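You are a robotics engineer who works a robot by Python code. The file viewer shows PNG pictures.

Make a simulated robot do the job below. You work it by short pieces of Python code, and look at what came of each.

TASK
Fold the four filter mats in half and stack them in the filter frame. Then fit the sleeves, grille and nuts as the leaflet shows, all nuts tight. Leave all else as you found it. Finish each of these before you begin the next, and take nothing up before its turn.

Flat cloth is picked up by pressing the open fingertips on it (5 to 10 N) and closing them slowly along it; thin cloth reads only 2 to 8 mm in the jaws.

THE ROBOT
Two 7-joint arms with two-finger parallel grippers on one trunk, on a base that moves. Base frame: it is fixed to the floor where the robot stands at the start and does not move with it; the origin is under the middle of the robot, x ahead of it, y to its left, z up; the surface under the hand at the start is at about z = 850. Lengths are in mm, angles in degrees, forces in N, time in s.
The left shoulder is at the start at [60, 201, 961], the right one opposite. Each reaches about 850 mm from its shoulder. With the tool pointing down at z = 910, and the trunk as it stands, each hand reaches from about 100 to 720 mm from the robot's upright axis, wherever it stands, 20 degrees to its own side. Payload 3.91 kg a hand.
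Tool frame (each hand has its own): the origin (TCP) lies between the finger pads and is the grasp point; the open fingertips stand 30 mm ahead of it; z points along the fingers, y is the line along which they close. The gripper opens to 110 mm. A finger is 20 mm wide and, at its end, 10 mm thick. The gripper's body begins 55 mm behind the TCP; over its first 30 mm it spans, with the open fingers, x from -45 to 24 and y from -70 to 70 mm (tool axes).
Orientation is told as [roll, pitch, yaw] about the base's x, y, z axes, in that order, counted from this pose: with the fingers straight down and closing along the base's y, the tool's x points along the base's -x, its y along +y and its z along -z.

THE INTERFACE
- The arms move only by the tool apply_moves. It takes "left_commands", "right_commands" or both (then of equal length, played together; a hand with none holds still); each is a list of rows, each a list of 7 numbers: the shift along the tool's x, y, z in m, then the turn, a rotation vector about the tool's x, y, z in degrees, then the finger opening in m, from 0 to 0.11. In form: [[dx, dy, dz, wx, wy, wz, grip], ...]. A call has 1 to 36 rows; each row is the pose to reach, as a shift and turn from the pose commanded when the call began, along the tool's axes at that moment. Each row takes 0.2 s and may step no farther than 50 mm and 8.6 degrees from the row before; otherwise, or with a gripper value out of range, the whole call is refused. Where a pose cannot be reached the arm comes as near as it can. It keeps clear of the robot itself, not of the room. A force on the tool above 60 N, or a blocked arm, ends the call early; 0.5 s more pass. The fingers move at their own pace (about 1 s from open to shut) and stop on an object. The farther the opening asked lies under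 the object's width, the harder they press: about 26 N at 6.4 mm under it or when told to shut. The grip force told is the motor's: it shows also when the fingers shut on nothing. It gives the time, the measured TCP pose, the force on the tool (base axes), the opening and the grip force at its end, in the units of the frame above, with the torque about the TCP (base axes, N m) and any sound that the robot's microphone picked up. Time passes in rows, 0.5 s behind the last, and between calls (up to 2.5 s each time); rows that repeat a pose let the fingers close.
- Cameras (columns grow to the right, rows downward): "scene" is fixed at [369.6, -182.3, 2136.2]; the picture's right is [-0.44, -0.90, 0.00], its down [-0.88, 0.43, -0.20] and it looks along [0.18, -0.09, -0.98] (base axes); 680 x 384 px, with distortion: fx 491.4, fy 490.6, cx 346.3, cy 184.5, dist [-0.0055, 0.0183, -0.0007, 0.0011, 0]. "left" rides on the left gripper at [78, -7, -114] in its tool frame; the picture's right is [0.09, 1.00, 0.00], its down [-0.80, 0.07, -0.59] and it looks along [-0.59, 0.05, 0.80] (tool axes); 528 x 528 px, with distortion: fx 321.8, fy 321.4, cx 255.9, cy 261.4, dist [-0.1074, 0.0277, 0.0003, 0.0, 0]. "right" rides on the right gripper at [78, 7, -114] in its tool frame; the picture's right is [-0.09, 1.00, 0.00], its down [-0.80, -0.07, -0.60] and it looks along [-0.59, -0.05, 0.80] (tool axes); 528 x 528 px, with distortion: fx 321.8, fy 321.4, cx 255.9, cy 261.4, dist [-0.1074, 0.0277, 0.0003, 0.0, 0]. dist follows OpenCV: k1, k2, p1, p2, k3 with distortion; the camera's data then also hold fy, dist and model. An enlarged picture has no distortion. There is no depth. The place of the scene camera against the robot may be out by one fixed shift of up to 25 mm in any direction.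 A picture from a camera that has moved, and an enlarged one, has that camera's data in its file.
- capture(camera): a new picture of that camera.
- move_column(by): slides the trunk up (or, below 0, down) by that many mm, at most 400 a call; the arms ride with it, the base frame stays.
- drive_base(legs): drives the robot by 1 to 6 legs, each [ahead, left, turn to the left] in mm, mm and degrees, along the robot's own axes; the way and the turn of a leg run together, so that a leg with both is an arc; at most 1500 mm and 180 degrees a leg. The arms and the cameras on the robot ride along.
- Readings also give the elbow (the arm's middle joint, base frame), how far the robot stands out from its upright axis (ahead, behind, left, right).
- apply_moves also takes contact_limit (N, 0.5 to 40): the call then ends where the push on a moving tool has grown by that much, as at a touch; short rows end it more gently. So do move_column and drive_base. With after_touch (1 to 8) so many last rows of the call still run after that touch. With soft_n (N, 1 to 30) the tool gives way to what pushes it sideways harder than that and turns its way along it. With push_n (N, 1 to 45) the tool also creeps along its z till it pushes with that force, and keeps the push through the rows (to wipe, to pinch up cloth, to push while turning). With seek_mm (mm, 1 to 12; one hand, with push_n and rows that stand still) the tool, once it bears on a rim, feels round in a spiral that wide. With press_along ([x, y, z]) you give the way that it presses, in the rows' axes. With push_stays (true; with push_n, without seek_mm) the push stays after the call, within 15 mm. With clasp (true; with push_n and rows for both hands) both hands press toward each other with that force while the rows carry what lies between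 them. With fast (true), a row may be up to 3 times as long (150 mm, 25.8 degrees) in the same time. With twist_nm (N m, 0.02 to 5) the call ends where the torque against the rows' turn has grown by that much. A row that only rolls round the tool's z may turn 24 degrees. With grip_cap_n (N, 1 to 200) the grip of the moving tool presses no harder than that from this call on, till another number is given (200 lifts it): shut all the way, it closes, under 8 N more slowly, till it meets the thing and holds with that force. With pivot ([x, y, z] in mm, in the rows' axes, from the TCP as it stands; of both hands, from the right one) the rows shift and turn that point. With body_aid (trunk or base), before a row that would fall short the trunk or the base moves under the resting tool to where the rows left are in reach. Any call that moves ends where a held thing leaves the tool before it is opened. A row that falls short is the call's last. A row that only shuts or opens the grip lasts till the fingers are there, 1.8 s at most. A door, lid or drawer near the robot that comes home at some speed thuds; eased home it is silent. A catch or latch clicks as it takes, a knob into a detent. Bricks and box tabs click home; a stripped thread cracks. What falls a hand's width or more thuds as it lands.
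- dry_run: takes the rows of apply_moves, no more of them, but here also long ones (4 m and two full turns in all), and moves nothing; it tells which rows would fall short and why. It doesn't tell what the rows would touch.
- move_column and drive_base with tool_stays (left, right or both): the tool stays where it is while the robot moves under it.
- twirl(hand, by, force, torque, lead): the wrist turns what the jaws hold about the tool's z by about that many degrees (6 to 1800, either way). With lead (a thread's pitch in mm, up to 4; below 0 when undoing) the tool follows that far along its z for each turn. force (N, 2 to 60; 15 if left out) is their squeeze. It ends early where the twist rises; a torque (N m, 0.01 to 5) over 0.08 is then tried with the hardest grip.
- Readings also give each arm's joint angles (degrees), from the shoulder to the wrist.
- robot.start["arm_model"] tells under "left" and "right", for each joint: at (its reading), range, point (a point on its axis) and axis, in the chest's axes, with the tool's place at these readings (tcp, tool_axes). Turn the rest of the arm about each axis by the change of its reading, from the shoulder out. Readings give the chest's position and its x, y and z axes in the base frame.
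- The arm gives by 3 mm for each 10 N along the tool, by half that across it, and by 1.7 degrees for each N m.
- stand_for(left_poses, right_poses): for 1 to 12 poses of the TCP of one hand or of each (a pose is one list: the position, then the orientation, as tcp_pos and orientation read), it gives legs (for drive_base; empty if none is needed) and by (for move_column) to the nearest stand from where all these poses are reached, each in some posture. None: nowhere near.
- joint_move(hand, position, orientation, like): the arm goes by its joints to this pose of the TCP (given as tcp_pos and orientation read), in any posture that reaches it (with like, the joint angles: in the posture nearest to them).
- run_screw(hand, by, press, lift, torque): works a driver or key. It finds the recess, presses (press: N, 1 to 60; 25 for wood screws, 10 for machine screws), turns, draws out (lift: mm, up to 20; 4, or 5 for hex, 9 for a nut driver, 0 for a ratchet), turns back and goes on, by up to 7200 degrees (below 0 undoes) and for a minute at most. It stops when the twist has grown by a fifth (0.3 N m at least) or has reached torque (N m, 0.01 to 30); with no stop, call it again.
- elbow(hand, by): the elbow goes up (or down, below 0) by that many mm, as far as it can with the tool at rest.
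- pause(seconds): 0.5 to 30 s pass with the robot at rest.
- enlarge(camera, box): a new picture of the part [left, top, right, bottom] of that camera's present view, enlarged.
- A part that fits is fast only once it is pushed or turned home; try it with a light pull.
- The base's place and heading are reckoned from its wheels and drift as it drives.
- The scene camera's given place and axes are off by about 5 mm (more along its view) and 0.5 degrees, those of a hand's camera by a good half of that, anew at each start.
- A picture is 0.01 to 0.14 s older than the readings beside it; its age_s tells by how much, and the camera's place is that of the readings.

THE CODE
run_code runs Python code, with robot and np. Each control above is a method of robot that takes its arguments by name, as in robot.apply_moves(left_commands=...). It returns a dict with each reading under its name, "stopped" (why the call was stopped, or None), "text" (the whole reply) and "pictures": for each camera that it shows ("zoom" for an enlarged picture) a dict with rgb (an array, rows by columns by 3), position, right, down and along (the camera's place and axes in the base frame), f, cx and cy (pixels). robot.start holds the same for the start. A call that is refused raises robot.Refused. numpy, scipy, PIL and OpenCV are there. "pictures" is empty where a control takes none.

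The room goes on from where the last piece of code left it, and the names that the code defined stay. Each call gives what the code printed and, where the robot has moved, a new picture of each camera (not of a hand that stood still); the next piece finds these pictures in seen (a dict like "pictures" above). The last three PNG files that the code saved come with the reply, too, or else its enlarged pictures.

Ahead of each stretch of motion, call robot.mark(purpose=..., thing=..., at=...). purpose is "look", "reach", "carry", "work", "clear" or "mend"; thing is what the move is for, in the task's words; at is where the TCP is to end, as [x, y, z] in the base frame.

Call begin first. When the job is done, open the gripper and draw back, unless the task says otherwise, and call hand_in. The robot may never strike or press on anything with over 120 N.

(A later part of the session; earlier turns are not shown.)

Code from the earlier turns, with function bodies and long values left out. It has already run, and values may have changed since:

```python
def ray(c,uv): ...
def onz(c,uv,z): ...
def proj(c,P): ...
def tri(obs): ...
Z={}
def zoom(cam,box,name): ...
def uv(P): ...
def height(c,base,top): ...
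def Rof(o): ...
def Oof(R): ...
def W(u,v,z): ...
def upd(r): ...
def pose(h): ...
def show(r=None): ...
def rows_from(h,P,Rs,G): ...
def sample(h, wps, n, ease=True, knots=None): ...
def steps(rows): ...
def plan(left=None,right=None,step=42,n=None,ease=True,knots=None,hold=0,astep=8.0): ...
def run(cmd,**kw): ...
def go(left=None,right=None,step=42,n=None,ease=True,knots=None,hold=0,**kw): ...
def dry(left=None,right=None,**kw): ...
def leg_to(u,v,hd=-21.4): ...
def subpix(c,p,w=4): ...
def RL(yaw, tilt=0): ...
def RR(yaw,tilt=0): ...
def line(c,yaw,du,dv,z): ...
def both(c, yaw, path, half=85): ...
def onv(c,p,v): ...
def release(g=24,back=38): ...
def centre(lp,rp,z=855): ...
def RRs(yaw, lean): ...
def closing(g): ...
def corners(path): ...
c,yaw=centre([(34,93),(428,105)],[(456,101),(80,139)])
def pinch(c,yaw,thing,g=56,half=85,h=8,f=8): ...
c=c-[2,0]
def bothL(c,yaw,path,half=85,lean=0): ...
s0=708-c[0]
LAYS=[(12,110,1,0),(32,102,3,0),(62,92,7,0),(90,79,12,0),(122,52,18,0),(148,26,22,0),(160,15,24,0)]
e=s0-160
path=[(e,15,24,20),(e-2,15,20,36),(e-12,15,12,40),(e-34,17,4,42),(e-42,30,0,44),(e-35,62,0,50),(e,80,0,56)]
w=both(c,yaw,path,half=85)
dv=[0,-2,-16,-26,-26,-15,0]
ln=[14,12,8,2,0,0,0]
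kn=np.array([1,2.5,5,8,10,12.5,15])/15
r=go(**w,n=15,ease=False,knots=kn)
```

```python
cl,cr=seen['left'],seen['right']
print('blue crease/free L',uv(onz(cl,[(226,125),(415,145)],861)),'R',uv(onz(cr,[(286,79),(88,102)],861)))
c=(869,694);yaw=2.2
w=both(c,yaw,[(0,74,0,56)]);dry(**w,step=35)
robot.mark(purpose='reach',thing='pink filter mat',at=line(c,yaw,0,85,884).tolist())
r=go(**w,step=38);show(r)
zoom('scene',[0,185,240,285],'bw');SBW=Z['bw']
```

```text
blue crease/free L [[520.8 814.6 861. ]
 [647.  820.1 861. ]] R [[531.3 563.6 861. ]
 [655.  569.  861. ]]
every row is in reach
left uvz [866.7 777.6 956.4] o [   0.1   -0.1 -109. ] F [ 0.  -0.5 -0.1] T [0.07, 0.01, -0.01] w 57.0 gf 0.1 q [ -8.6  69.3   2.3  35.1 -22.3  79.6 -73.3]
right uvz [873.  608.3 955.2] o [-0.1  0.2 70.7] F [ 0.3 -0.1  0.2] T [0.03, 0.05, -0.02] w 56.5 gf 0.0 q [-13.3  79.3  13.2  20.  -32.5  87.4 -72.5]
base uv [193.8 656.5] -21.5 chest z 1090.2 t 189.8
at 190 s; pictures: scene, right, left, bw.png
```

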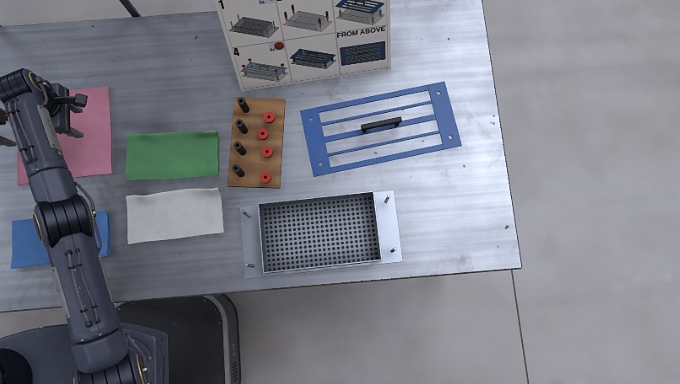

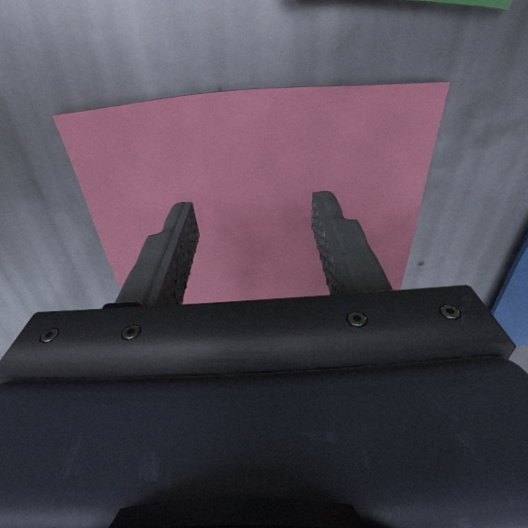

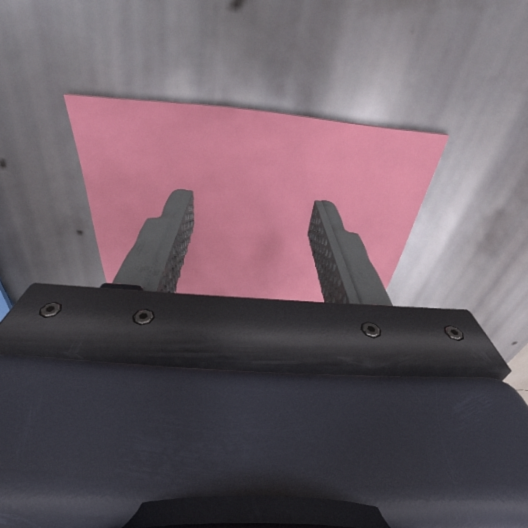

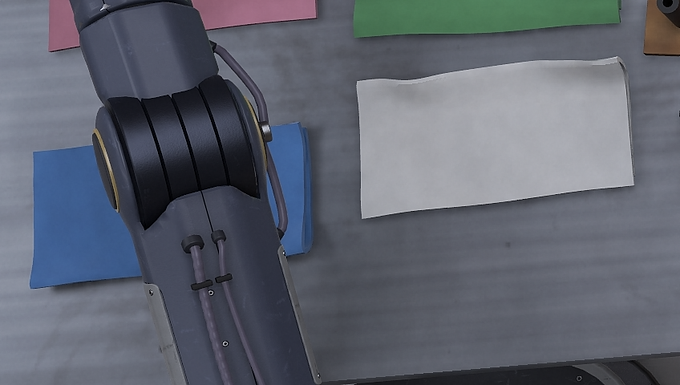

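```python
c,yaw=centre([(64,94.5),(448.5,135)],[(449.5,82),(52,116)])
c=c-[3,0]
r=pinch(c,yaw,'pink filter mat',g=54,f=7)
```

```text
[741.2 812.2 855.  992.5 819.4 855. ] 251.4 | [ 752.2  557.4  855.  1003.9  564.1  855. ] 251.7
centre [872.4 688.3 855. ] yaws 2.517691527535691 1.5833041234992407
left uvz [866.7 772.9 883.9] o [   0.3    0.  -109.5] F [-1.4 -1.7  7.2] T [-0.01, 0.01, 0.0] w 4.6 gf 26.5 q [ -6.8  75.    1.8  36.8 -22.8  71.8 -72.9]
right uvz [872.7 603.6 883.5] o [-0.1 -0.4 70.8] F [1.  0.7 7.2] T [0.06, 0.02, -0.01] w 4.6 gf 25.8 q [-10.2  83.3  12.5  24.2 -32.3  78.9 -72. ]
base uv [193.8 656.5] -21.5 chest z 1090.3 t 196.7
at 197 s; pictures: scene, right, left
```

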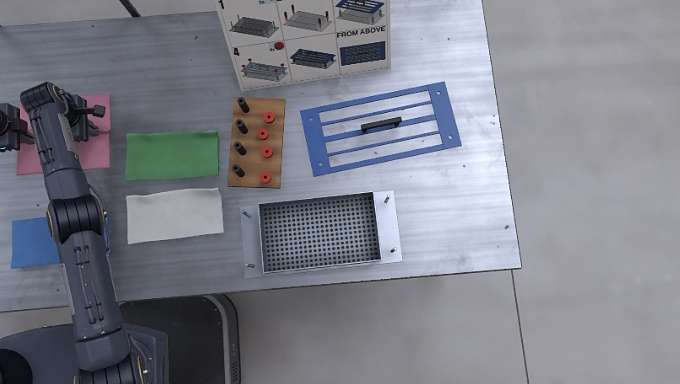

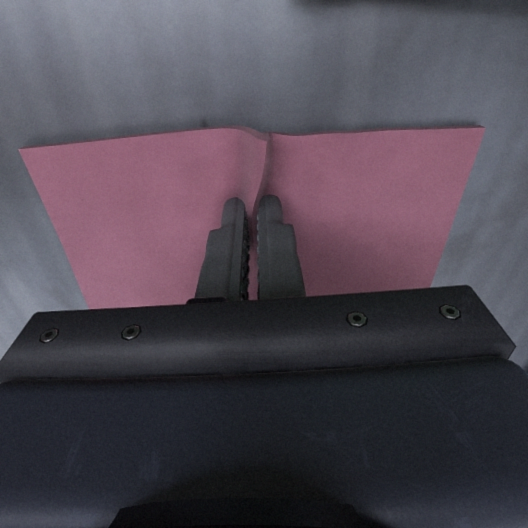

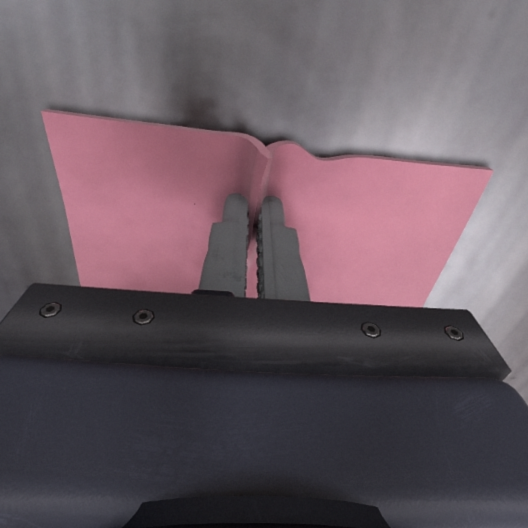

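```python
def halves(lp,rp):
    a=uv(onz(seen['left'],lp,856));b=uv(onz(seen['right'],rp,856))
    pl,pr=uv(pose('left')[0]),uv(pose('right')[0]);d=(pl-pr)[:2];d/=np.linalg.norm(d);n=np.array([d[1],-d[0]])
    print('L near/far across',(a[:,:2]-pl[:2])@n,'along',(a[:,:2]-pl[:2])@d,'| R across',(b[:,:2]-pr[:2])@n,'along',(b[:,:2]-pr[:2])@d)
halves([(41.5,111),(493,171)],[(485,127),(18,149.5)])
zoom('left',[200,110,360,270],'a')
```

```text
L near/far across [-95.1 111.6] along [46.4 37.4] | R across [-103.3  105.4] along [-38.1 -46.2]
at 197 s; pictures: a.png
```

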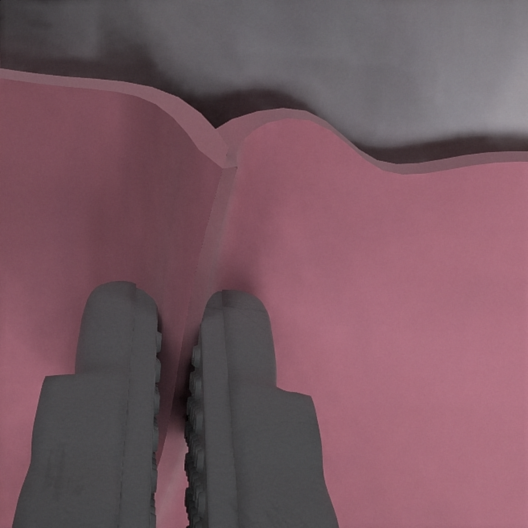

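```python
c0=c.copy()
w=both(c,yaw,[(-5,60,0,0),(-30,115,0,0),(-110,170,0,0),(-250,210,0,0),(-370,218,0,0)])
robot.mark(purpose='work',thing='pink filter mat',at=w['left'][-1][0].tolist())
r=go(**w,step=26);show(r)
zoom('left',[190,60,330,200],'a');zoom('right',[190,60,330,200],'b')
```

```text
left uvz [ 496.2  758.7 1095.7] o [  -0.1    0.2 -109.1] F [ 0.3 -0.8  0. ] T [0.1, 0.02, 0.01] w 4.4 gf 26.3 q [-25.8   5.8   8.9 117.8 -18.6  69.5 -44.3]
right uvz [ 502.1  588.8 1095.9] o [ 0.2  0.3 70.8] F [ 0.6  0.  -0.1] T [0.02, 0.07, 0.01] w 4.4 gf 25.7 q [-20.7  11.7  20.4 114.2 -20.4  70.  -41.5]
base uv [193.8 656.5] -21.5 chest z 1090.2 t 202.3
at 204 s; pictures: scene, right, left, a.png, b.png
```

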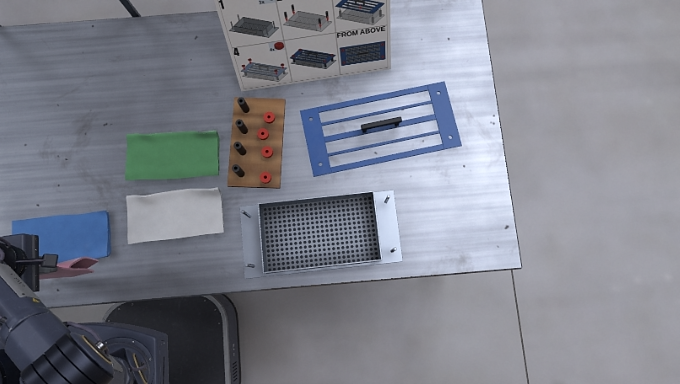

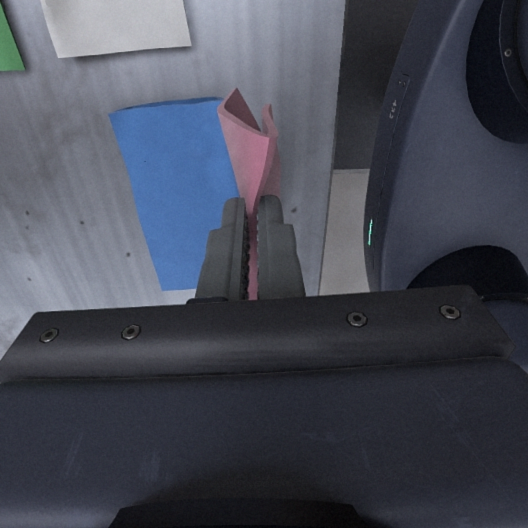

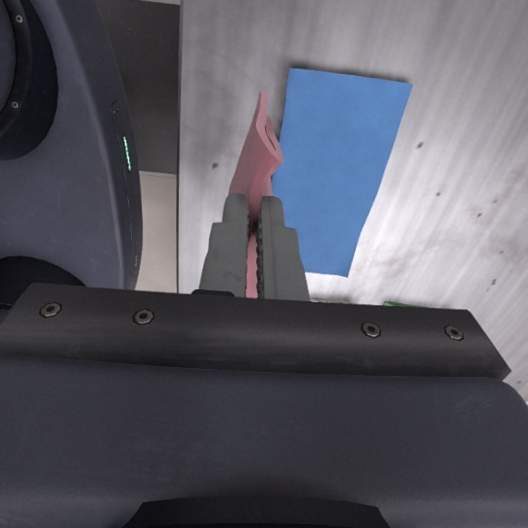

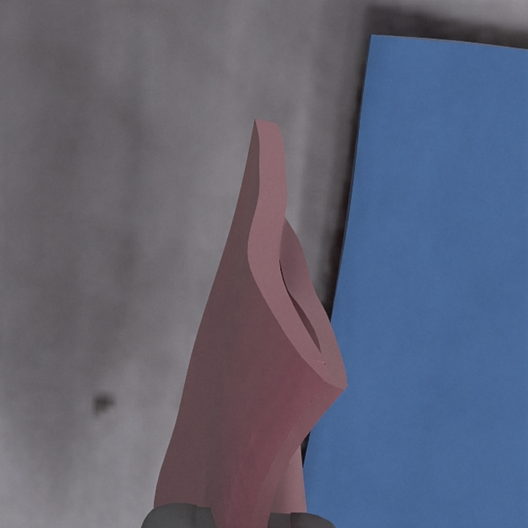

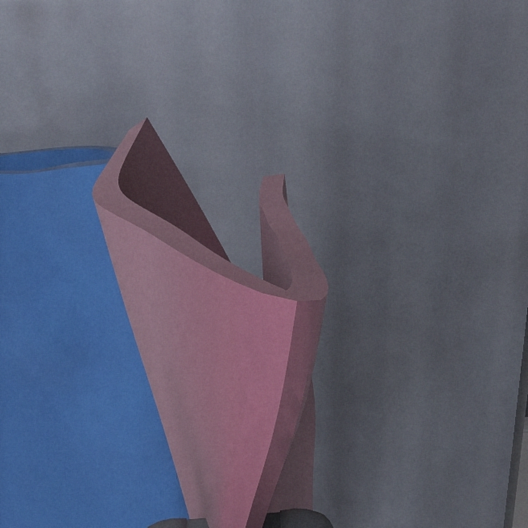

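```python
zt=pose('left')[0][2]-30
print('R far',uv(onz(Z['b'],(147,118),zt-105)),'R near',uv(onz(Z['b'],(273,176),zt-103)))
print('L near',uv(onz(Z['a'],(266,121),zt-96)),'L far visible to',uv(onz(Z['a'],(286,217),zt-60)),uv(onz(Z['a'],(286,217),zt-112)))
zoom('scene',[30,235,120,295],'a');zoom('left',[235,80,305,170],'b')
```

```text
R far [519.3 542.3 960.7] R near [495.4 553.3 962.7]
L near [493.8 806.  969.7] L far visible to [ 498.   797.1 1005.7] [500.8 787.  953.7]
at 204 s; pictures: a.png, b.png
```

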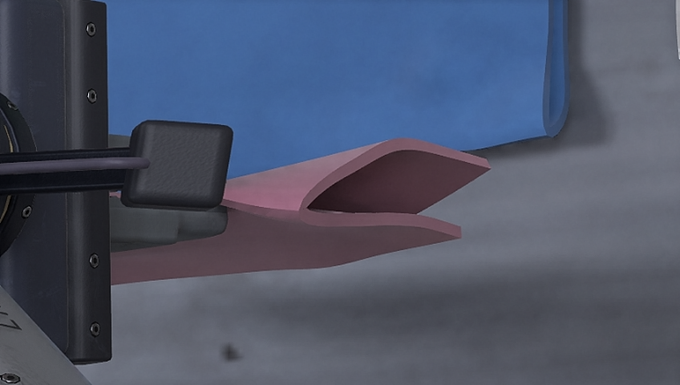

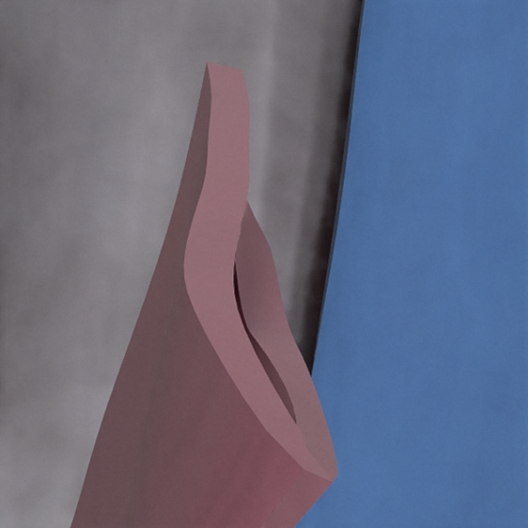

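```python
c=np.array([668.,690.]);yaw=2.2
robot.mark(purpose='work',thing='pink filter mat',at=line(c,yaw,160,85,895).tolist())
path=[(-90,170,0,0),(-30,135,0,0),(12,113,0,0),(32,105,-1,0),(62,94,-2,0),(90,80,-3,0),(122,53,-5,0),(148,26,-6,0),(160,14,-6,0)]
w=both(c,yaw,path);dry(**w,step=16)
r=go(**w,step=16);show(r)
zoom('left',[30,30,300,300],'a');zoom('right',[210,30,480,300],'b');zoom('scene',[0,110,140,200],'c')
```

```text
every row is in reach
left uvz [827.7 780.6 895.5] o [  -5.8    0.  -109. ] F [-0.3 -0.5  0.7] T [0.05, -0.02, -0.01] w 4.4 gf 26.1 q [ -6.1  69.3   2.8  46.4 -22.3  74.2 -71.3]
right uvz [834.5 612.4 895.4] o [ 5.8 -0.2 70.8] F [0.3 0.2 0.4] T [-0.01, 0.04, 0.02] w 4.4 gf 26.2 q [-11.   77.7  11.6  34.8 -29.5  80.7 -68.4]
base uv [193.8 656.5] -21.5 chest z 1090.3 t 210.4
at 210 s; pictures: scene, right, left, a.png, b.png, c.png
```

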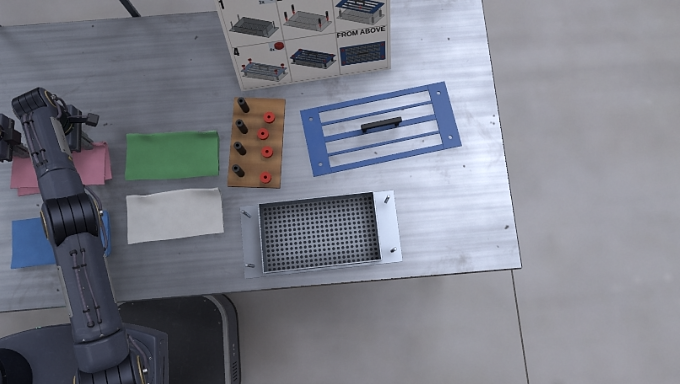

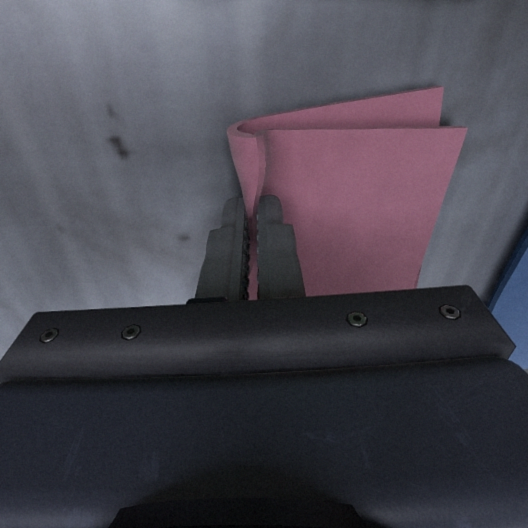

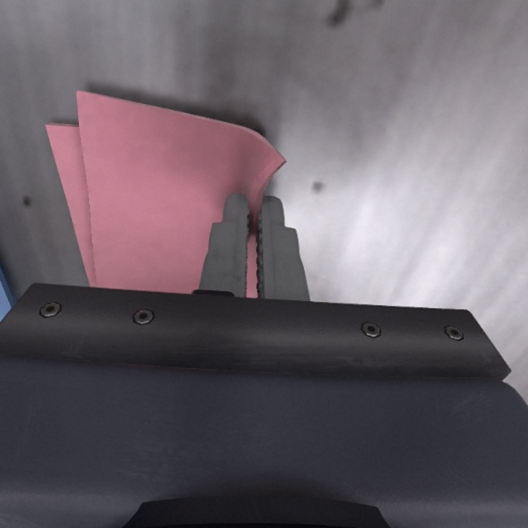

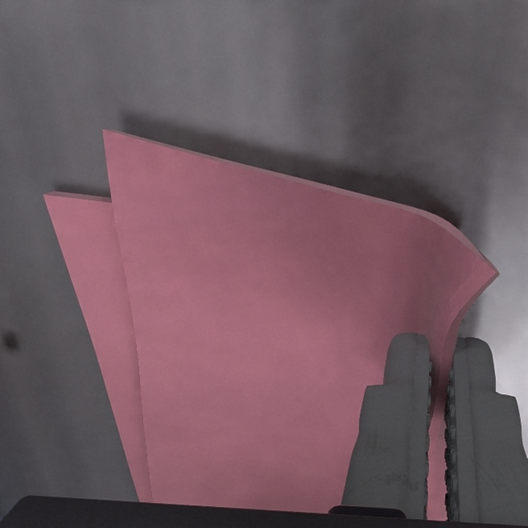

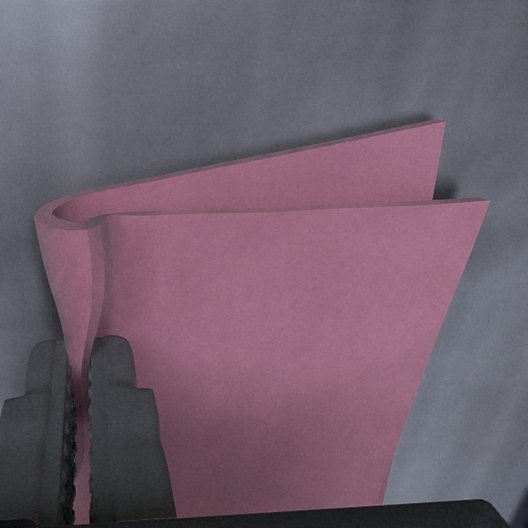

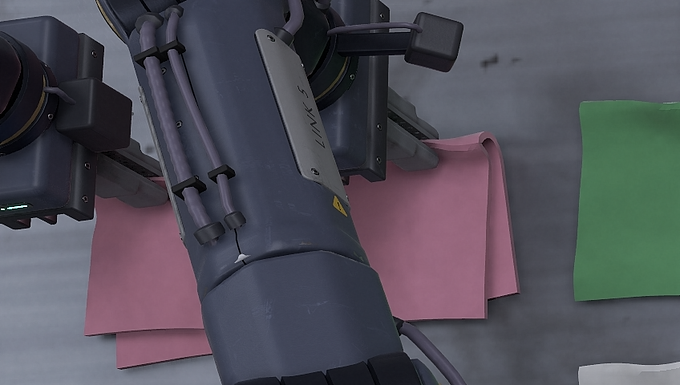

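```python
tl,bl=uv(onz(Z['a'],(103,130),860)),uv(onz(Z['a'],(43,195),855))
tr,br=uv(onz(Z['b'],(490,201),860)),uv(onz(Z['b'],(446,123),855))
print('left top',tl,'bottom',bl,tl-bl,'right top',tr,'bottom',br,tr-br, np.linalg.norm(tl-tr),np.linalg.norm(bl-br))
s=Z['c'];print('scene',uv(onz(s,(84,334),860))-uv(onz(s,(116,368),855)),uv(onz(s,(485,318),860))-uv(onz(s,(519,293),855)))
print('bottom left edge',uv(onz(Z['a'],(112,204),855)),'top left edge',uv(onz(Z['a'],[(250,172),(400,207)],860)).ravel())
print('bottom right edge',uv(onz(Z['b'],[(300,154),(120,191)],855)).ravel(),'top right edge',uv(onz(Z['b'],[(300,212),(120,216)],860)).ravel())
```

```text
left top [734.6 829.  860. ] bottom [710.8 809.6 855. ] [23.7 19.4  5. ] right top [723.8 576.  860. ] bottom [738.6 557.9 855. ] [-14.8  18.1   5. ] 253.23407380237623 253.21805461883272
scene [22.1 17.5  5. ] [-15.5  18.5   5. ]
bottom left edge [729.8 810.2 855. ] top left edge [770.4 825.  860.  807.9 822.6 860. ]
bottom right edge [774.9 562.4 855.  820.1 567.7 855. ] top right edge [774.7 574.9 860.  820.9 572.4 860. ]
at 210 s; pictures: none, as the robot has not moved
```

```python
robot.mark(purpose='mend',thing='pink filter mat',at=W(752,829,935).tolist())
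w=both(c,yaw,[(160,14,-6,20),(163,15,-4,36),(172,20,0,40),(172,48,0,36)])
r=go(**w,n=8,ease=False,knots=np.array([1,2.5,5,8])/8)
w=dict(left=[(W(765,815,938),RL(2),30)],right=[(W(800,607,945),RR(-25),32),(W(715,600,938),RR(-85),30)])
w['left'].insert(0,(W(810,795,940),RL(2),32))
dry(**w,step=28)
r=go(**w,step=28);show(r)
```

```text
every row is in reach
left uvz [765.2 814.9 937.4] o [   0.1    0.  -109.2] F [ 0.3 -0.5  0. ] T [0.07, 0.05, -0.02] w 29.7 gf 0.0 q [ -5.6  50.1   1.5  75.5 -24.8  59.1 -67.5]
right uvz [715.5 599.7 937.8] o [  0.2  -0.3 -16.4] F [ 0.  -0.1  0.3] T [0.01, 0.0, -0.03] w 29.7 gf 0.1 q [-22.2  50.4  -5.7  83.6 -18.1  53.6  24.9]
base uv [193.8 656.5] -21.5 chest z 1091.1 t 216.4
at 216 s; pictures: scene, right, left
```

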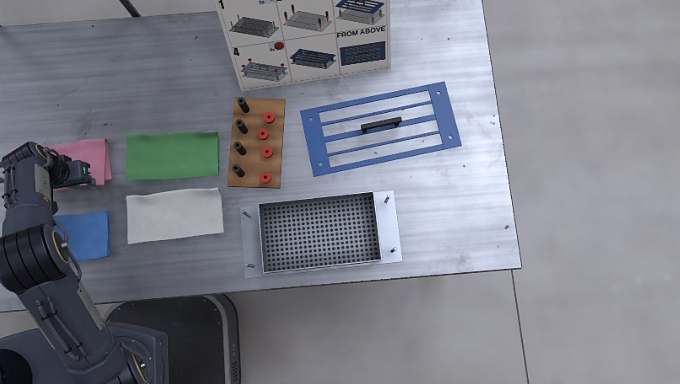

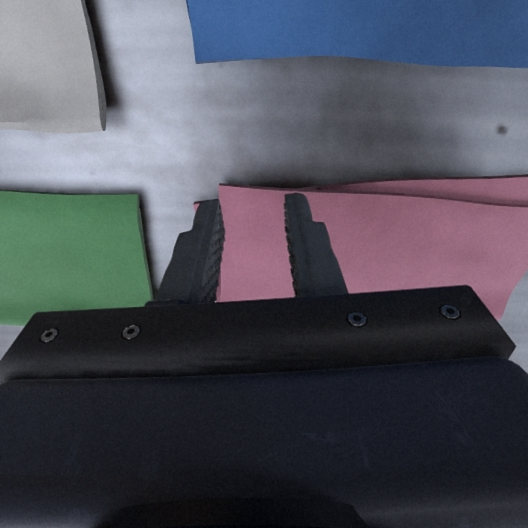

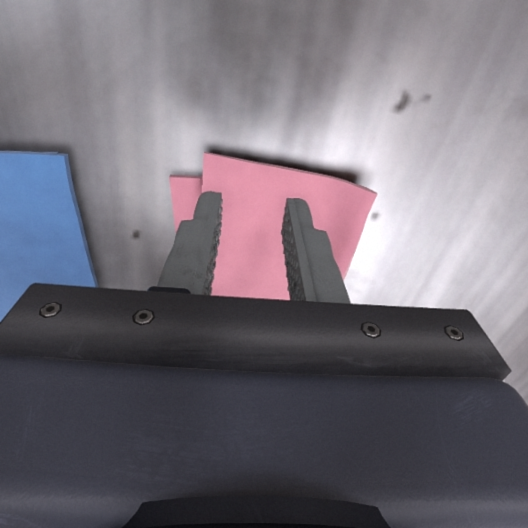

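```python
zoom('right',[180,140,380,260],'a');zoom('left',[155,125,305,245],'b')
cl,cr=seen['left'],seen['right']
print('L top corner',uv(onz(cl,(203,153),860)),'edge',uv(onz(cl,[(250,160),(290,167)],860)).ravel(),'bottom',uv(onz(cl,[(169,176),(202,178)],855)).ravel())
print('R top corner',uv(onz(cr,(219,185),860)),'edge',uv(onz(cr,[(280,190),(330,194),(500,205)],860)).ravel(),'bottom',uv(onz(cr,[(194,202),(330,188),(420,182),(520,178)],855)).ravel())
```

```text
L top corner [732.1 829.2 860. ] edge [760.6 828.2 860.  785.4 827.  860. ] bottom [710.2 810.1 855.  731.5 811.1 855. ]
R top corner [718.7 577.7 860. ] edge [722.3 616.4 860.  725.  648.9 860.  731.  770.2 860. ] bottom [732.9 559.5 855.  723.  649.6 855.  717.8 709.5 855.  712.9 780.4 855. ]
at 216 s; pictures: a.png, b.png
```

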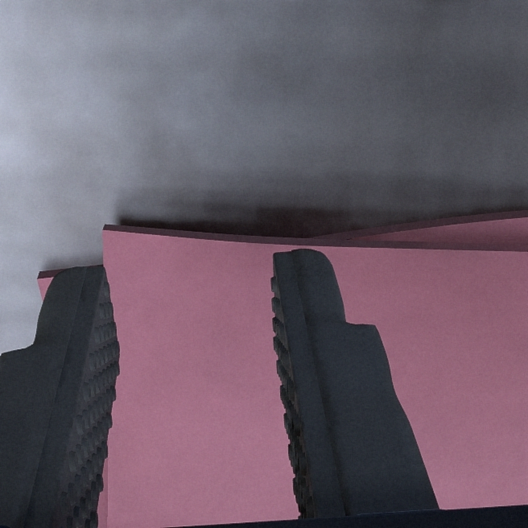

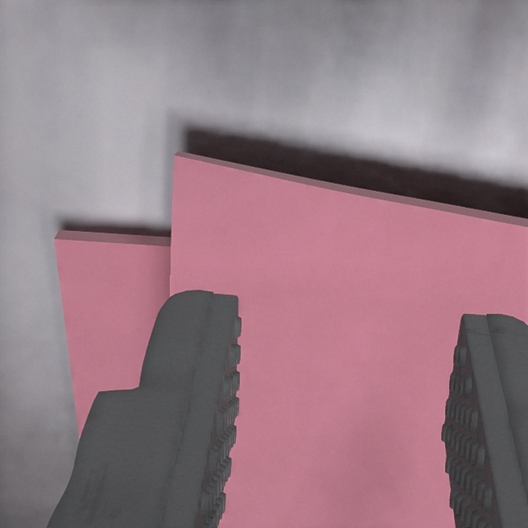

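```python
robot.mark(purpose='mend',thing='pink filter mat',at=W(755,825,884).tolist())
w=dict(left=[(W(756,824,908),RL(3),30),(W(755.4,824.7,891),RL(3),30)],right=[(W(719,594.5,908),RR(-84),20),(W(719.2,594,891),RR(-83.7),20)])
r=go(**w,step=18)
def closing(g): return [[0,0,0,0,0,0,g/1000]]*6+[[0,0,0,0,0,0,x/1000] for x in np.linspace(g-3,0,8)]+[[0,0,0,0,0,0,0]]*3
r=run(dict(left_commands=closing(30),right_commands=closing(20)),push_n=6);show(r)
zoom('right',[170,140,350,300],'a');zoom('left',[170,140,350,300],'b')
```

```text
left uvz [755.4 824.5 883.9] o [   0.5    0.1 -108.6] F [ 0.6 -0.8  6.2] T [-0.02, -0.02, 0.0] w 2.4 gf 26.2 q [ -3.5  53.6   0.   79.4 -26.5  50.7 -66.1]
right uvz [719.1 594.4 883.5] o [ -0.3  -0.1 -15.3] F [-0.5  0.   6.3] T [-0.03, 0.01, -0.03] w 1.3 gf 0.0 q [-20.1  56.5  -6.5  83.4 -19.3  47.5  23.9]
base uv [193.8 656.5] -21.5 chest z 1091.1 t 229.2
at 229 s; pictures: scene, right, left, a.png, b.png
```

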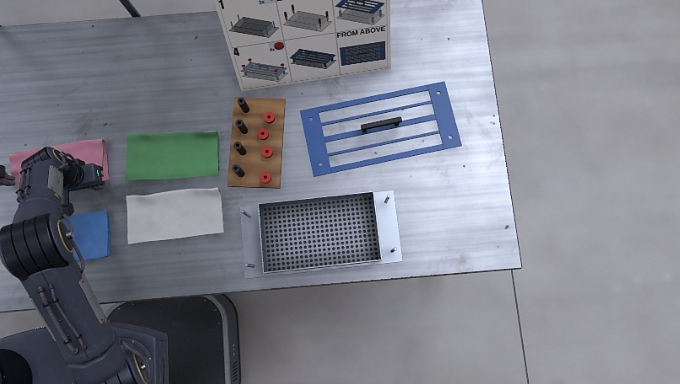

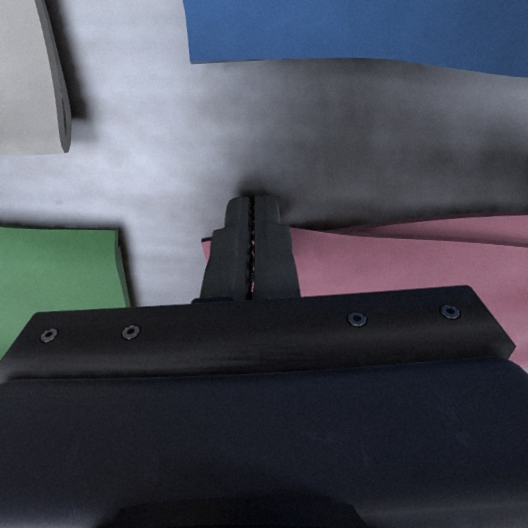

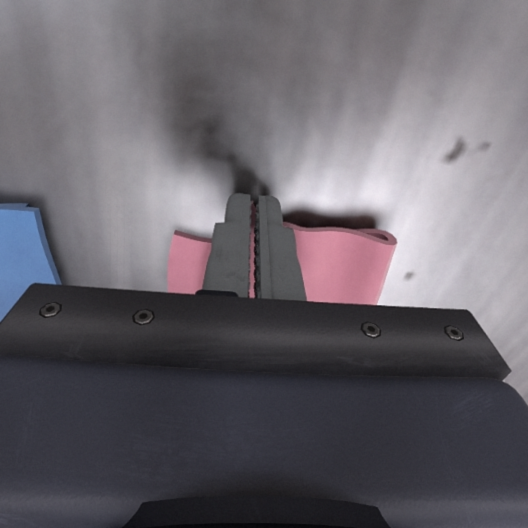

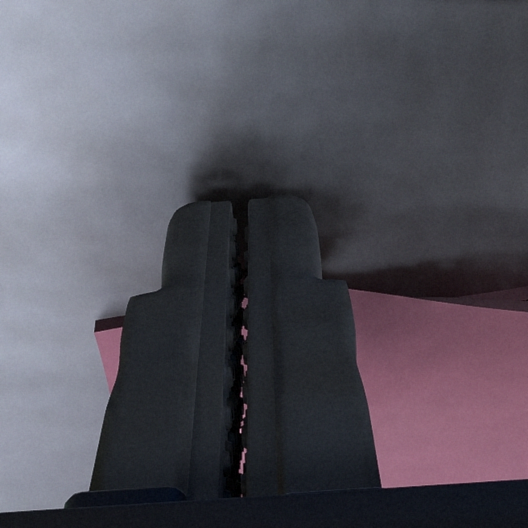

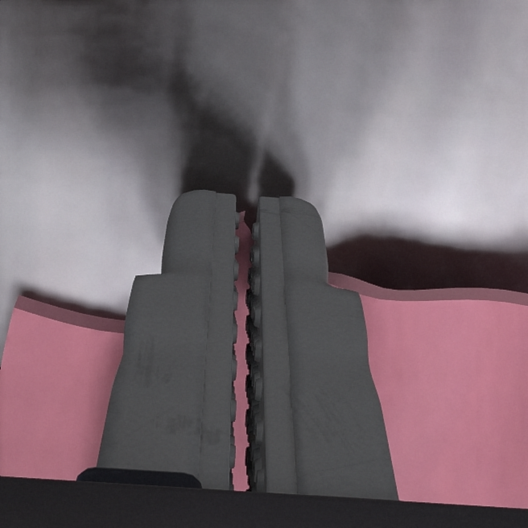

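```python
robot.mark(purpose='mend',thing='pink filter mat',at=W(760,824,912).tolist())
w=dict(left=[(W(760,824,912),RL(3),0)],right=[(W(724,594,912),RR(-83.7),0)])
r=go(**w,step=12);show(r)
```

```text
left uvz [760.4 824.4 909.5] o [  -0.6   -0.3 -108.1] F [ 0.  -0.3 -0.3] T [0.02, 0.0, -0.02] w 2.2 gf 26.0 q [ -3.7  51.9   1.   77.  -25.1  55.7 -67.2]
right uvz [724.  594.3 910.1] o [  0.3   0.  -14.7] F [ 0.3 -0.1  0.2] T [0.02, 0.01, -0.03] w 0.0 gf 20.3 q [-20.1  53.8  -5.6  82.2 -18.6  51.3  22.4]
base uv [193.8 656.5] -21.5 chest z 1091.1 t 230.6
at 231 s; pictures: scene, right, left
```

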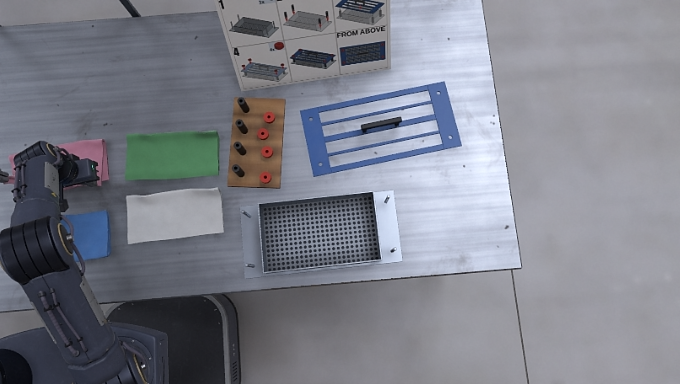

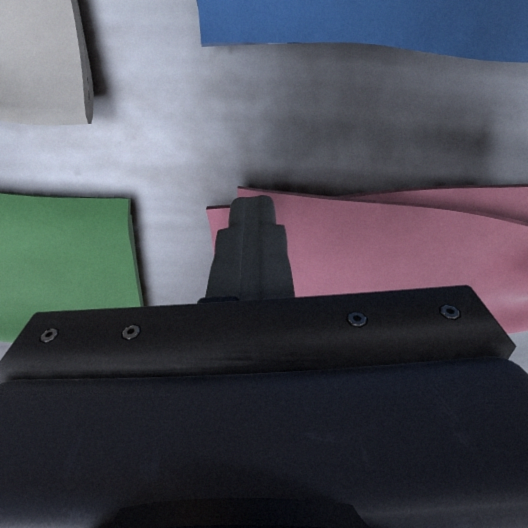

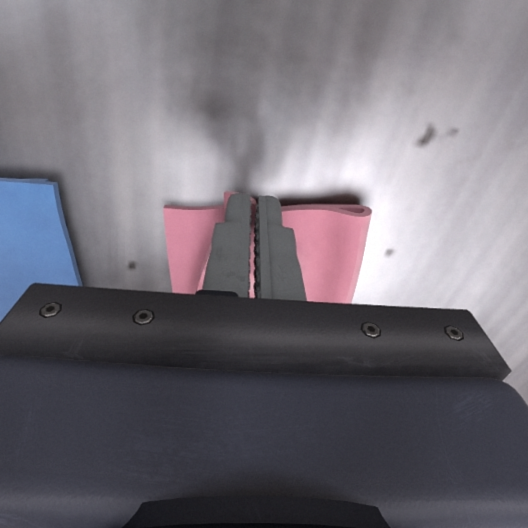

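```python
robot.mark(purpose='mend',thing='pink filter mat',at=W(716,786,925).tolist())
w=dict(left=[(W(768,824,903),RL(3),0),(W(770,824,903),RL(3),30),(W(768,822,930),RL(8),32)],right=[(W(728,590,918),RR(-76),10),(W(735,582,926),RR(-62),24),(W(742,576,932),RR(-46),32)])
r=go(**w,n=7,ease=False,knots=np.array([2,4.5,7])/7)
w=dict(left=[(W(716.6,786,928),RL(95),32)],right=[(W(758,564,928),RR(6.5),32)])
dry(**w,step=28)
r=go(**w,step=28);show(r)
```

```text
every row is in reach
left uvz [717.2 785.6 927.5] o [  0.4  -0.1 -16.4] F [ 0.3 -0.4  0. ] T [0.06, 0.05, -0.01] w 33.0 gf 0.1 q [-23.6  48.3 -20.5  87.6  -6.7  49.3  18.8]
right uvz [757.9 563.7 927.4] o [ 0.2 -0.2 74.8] F [0.2 0.2 0.1] T [-0.01, 0.03, -0.02] w 31.7 gf 0.0 q [ -5.2  54.9  13.7  74.6 -35.2  61.6 -62.6]
base uv [193.8 656.5] -21.5 chest z 1091.1 t 236.0
at 236 s; pictures: scene, right, left
```

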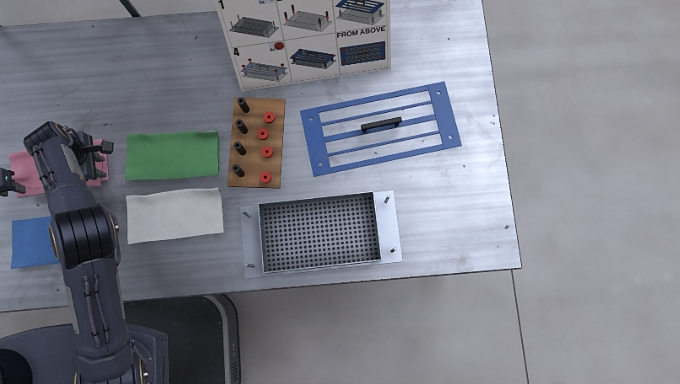

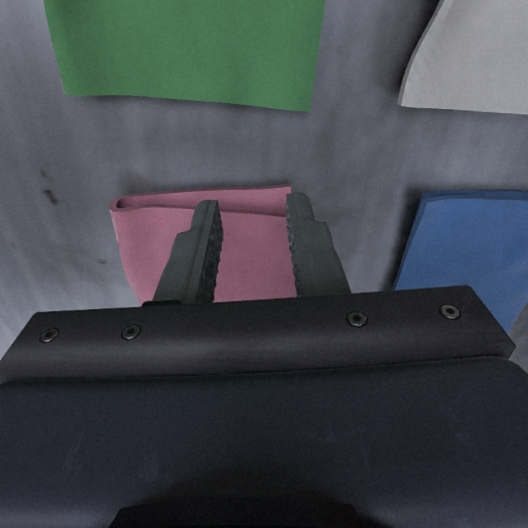

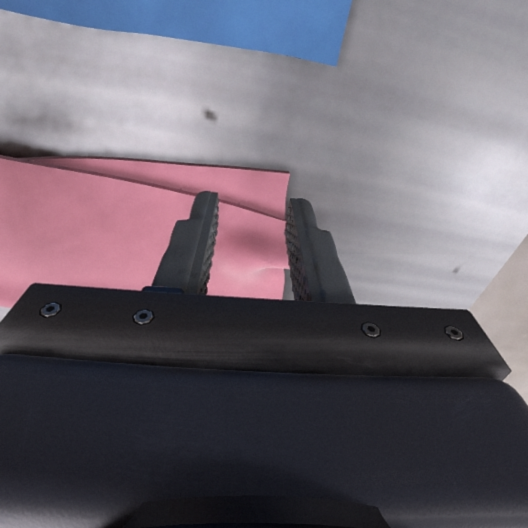

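```python
cl,cr=seen['left'],seen['right']
BL=uv(onz(cl,(289,173),854));print('BL',BL,'free edge',uv(onz(cl,[(220,168),(150,163)],854)).ravel(),'top edge',uv(onz(cl,[(285,221),(220,203),(150,186)],860)).ravel())
BR=uv(onz(cr,(291,187),854));print('BR',BR,'side edge',uv(onz(cr,[(240,190),(180,194)],854)).ravel(),'top edge',uv(onz(cr,[(286,217),(225,213),(180,209)],860)).ravel())
```

```text
BL [707.7 805.1 854. ] free edge [711.7 763.6 854.  715.2 721.6 854. ] top edge [737.5 809.  860.  731.9 766.3 860.  727.4 723.1 860. ]
BR [736.2 566.6 854. ] side edge [767.8 569.2 854.  805.6 572.4 854. ] top edge [738.5 584.5 860.  777.1 582.3 860.  805.3 579.8 860. ]
at 236 s; pictures: none, as the robot has not moved
```

```python
robot.mark(purpose='mend',thing='pink filter mat',at=W(715.8,785.1,884).tolist())
w=dict(left=[(W(715.8,785.1,890),RL(95),32)],right=[(W(757.4,567.7,890),RR(5),32)])
r=go(**w,step=16)
r=run(dict(left_commands=closing(32),right_commands=closing(32)),push_n=7);show(r)
zoom('right',[120,140,380,300],'a');zoom('left',[120,140,380,300],'b')
```

```text
left uvz [715.8 785.  883.4] o [ -0.3  -0.3 -16.6] F [ 0.  -1.7  5.1] T [-0.01, 0.0, -0.01] w 2.9 gf 2.4 q [-21.   52.9 -19.4  88.5  -6.2  43.   18. ]
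right uvz [758.1 568.2 883. ] o [-0.4  0.  73.8] F [0.1 1.  7.7] T [0.1, 0.03, -0.01] w 0.0 gf 2.3 q [ -5.1  59.4  11.7  75.1 -36.8  55.9 -60.1]
base uv [193.8 656.5] -21.4 chest z 1091.1 t 246.4
at 246 s; pictures: scene, right, left, a.png, b.png
```

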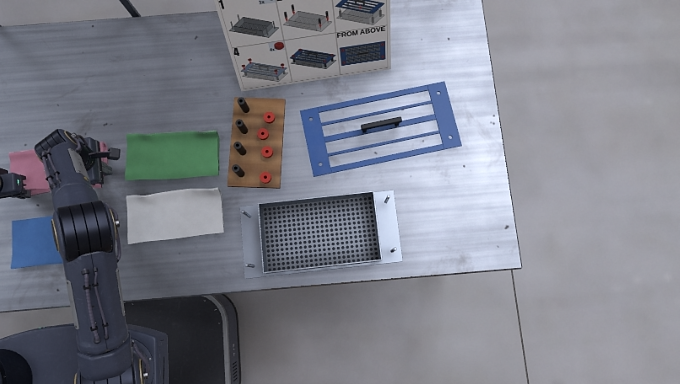

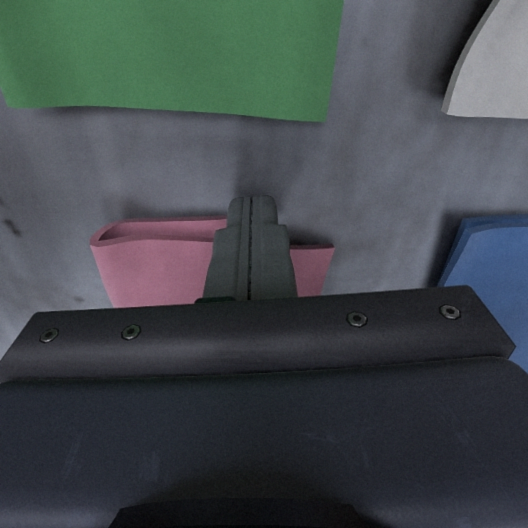

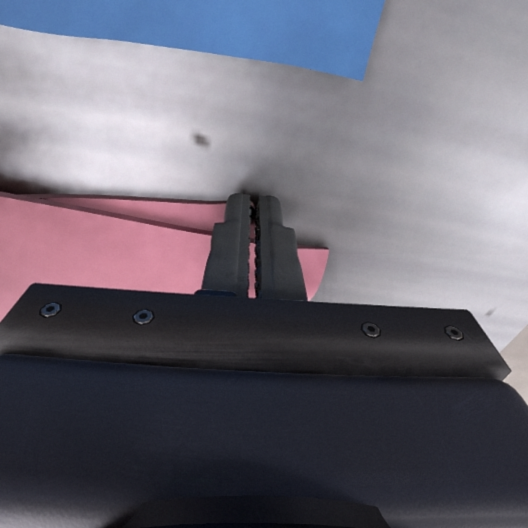

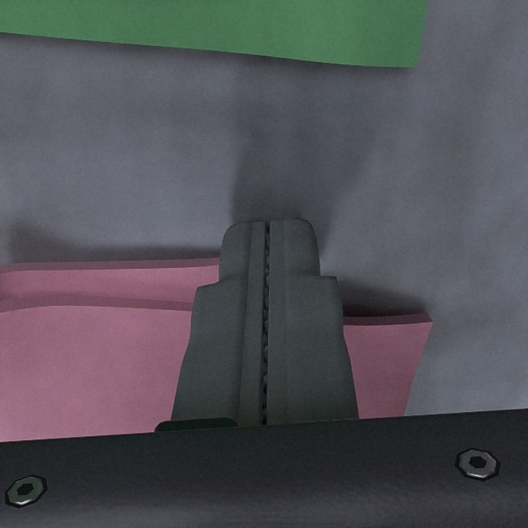

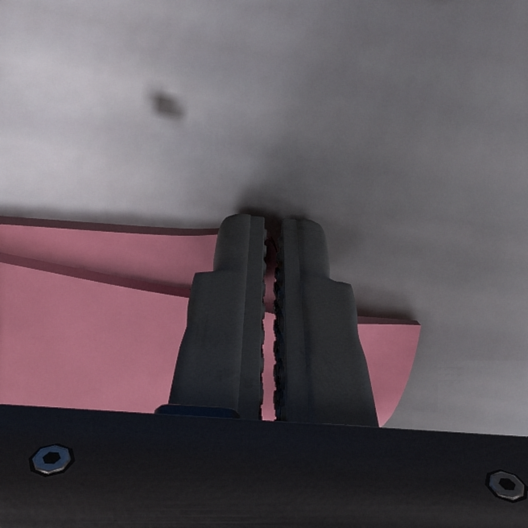

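```python
robot.mark(purpose='mend',thing='pink filter mat',at=W(716,785,910).tolist())
w=dict(left=[(W(716,785,906),RL(95),0)],right=[(W(757.4,566,915),RR(5),0)])
r=go(**w,step=10);show(r)
zoom('right',[120,140,380,300],'a');zoom('left',[120,140,380,300],'b')
```

```text
STOPPED: stopped in row 4 (left hand): the held thing left the tool; the commanded pose is now the measured one
STOPPED: stopped in row 4 (left hand): the held thing left the tool; the commanded pose is now the measured one
left uvz [715.3 785.2 900.8] o [  0.1   0.4 -16.3] F [ 0.1 -0.5  0. ] T [0.07, 0.02, -0.02] w 0.0 gf 20.6 q [-22.   51.1 -19.8  88.1  -6.3  46.1  18.6]
right uvz [757.2 565.7 909.8] o [ 0.2  0.1 73.8] F [ 0.2 -0.1  0.3] T [0.03, 0.03, -0.02] w 0.0 gf 0.0 q [ -5.5  56.6  12.6  74.9 -35.5  59.6 -61.1]
base uv [193.8 656.5] -21.5 chest z 1091.0 t 247.3
at 247 s; pictures: scene, right, left, a.png, b.png
```

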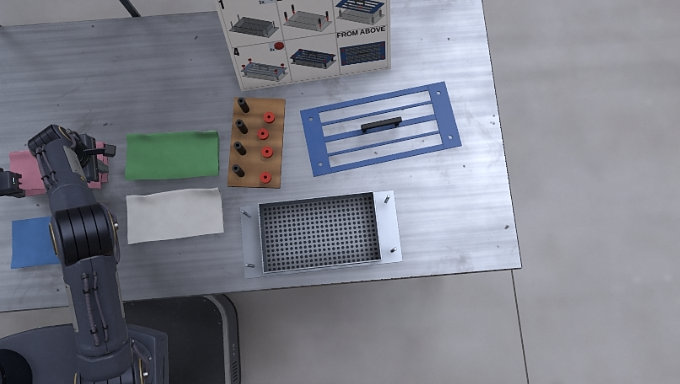

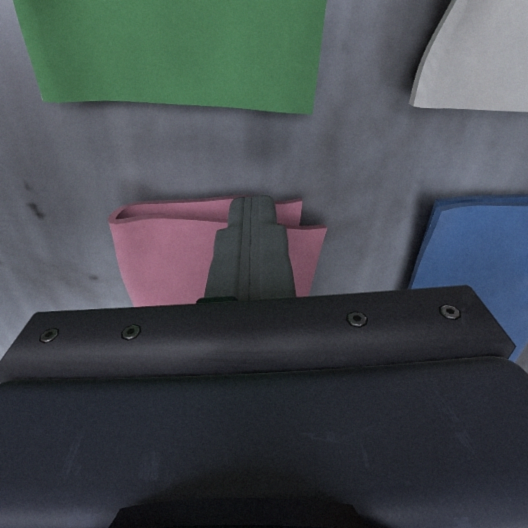

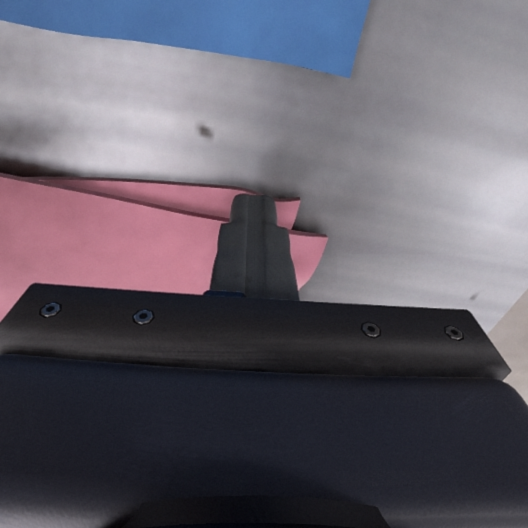

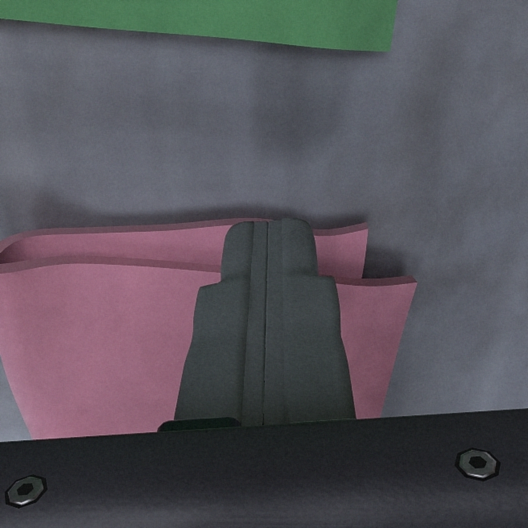

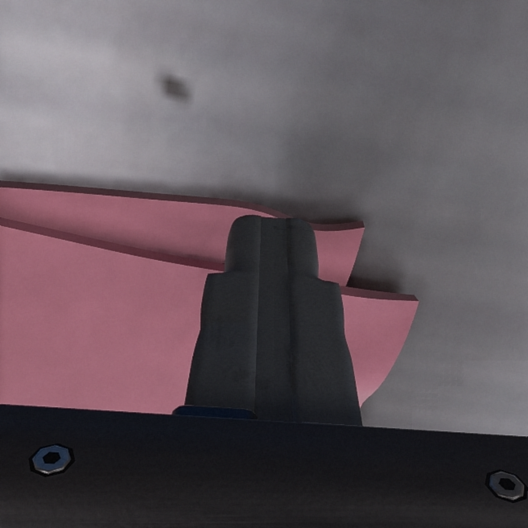

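```python
cl,cr=seen['left'],seen['right']
print('L: top corner',uv(onz(cl,(328,237),861)),'top left edge',uv(onz(cl,[(320,268),(308,290)],861)).ravel(),'bottom corner',uv(onz(cl,(300,200),855)),uv(onz(cl,(291,228),855)))
print('R: top corner',uv(onz(cr,(326,228),860)),'bottom corner',uv(onz(cr,(302,202),855)))
robot.mark(purpose='mend',thing='pink filter mat',at=W(760,824,930).tolist())
w=dict(left=[(W(735,805,928),RL(60),15),(W(762,822,930),RL(3),30)],right=[(W(750,566,945),RR(5),15),(W(735,570,975),RR(5),34)])
r=go(**w,step=28);show(r)
```

```text
L: top corner [725.9 829.1 861. ] top left edge [747.9 831.  861.  766.2 828.6 861. ] bottom corner [709.2 809.1 855. ] [727.2 808.4 855. ]
R: top corner [716.1 584.1 860. ] bottom corner [730.9 569.7 855. ]
left uvz [762.4 822.7 929.7] o [   0.     0.  -108.1] F [ 0.2 -0.5 -0.2] T [0.07, 0.02, -0.01] w 29.3 gf 0.0 q [ -3.8  50.1   2.5  76.6 -26.   58.  -66.4]
right uvz [735.5 570.5 974.8] o [ 0.3  0.  73.8] F [ 0.4 -0.2  0.2] T [0.05, 0.06, -0.03] w 35.0 gf 0.0 q [ -7.6  48.4  14.3  78.5 -33.1  65.1 -60.2]
base uv [193.8 656.5] -21.5 chest z 1091.0 t 251.1
at 251 s; pictures: scene, right, left
```

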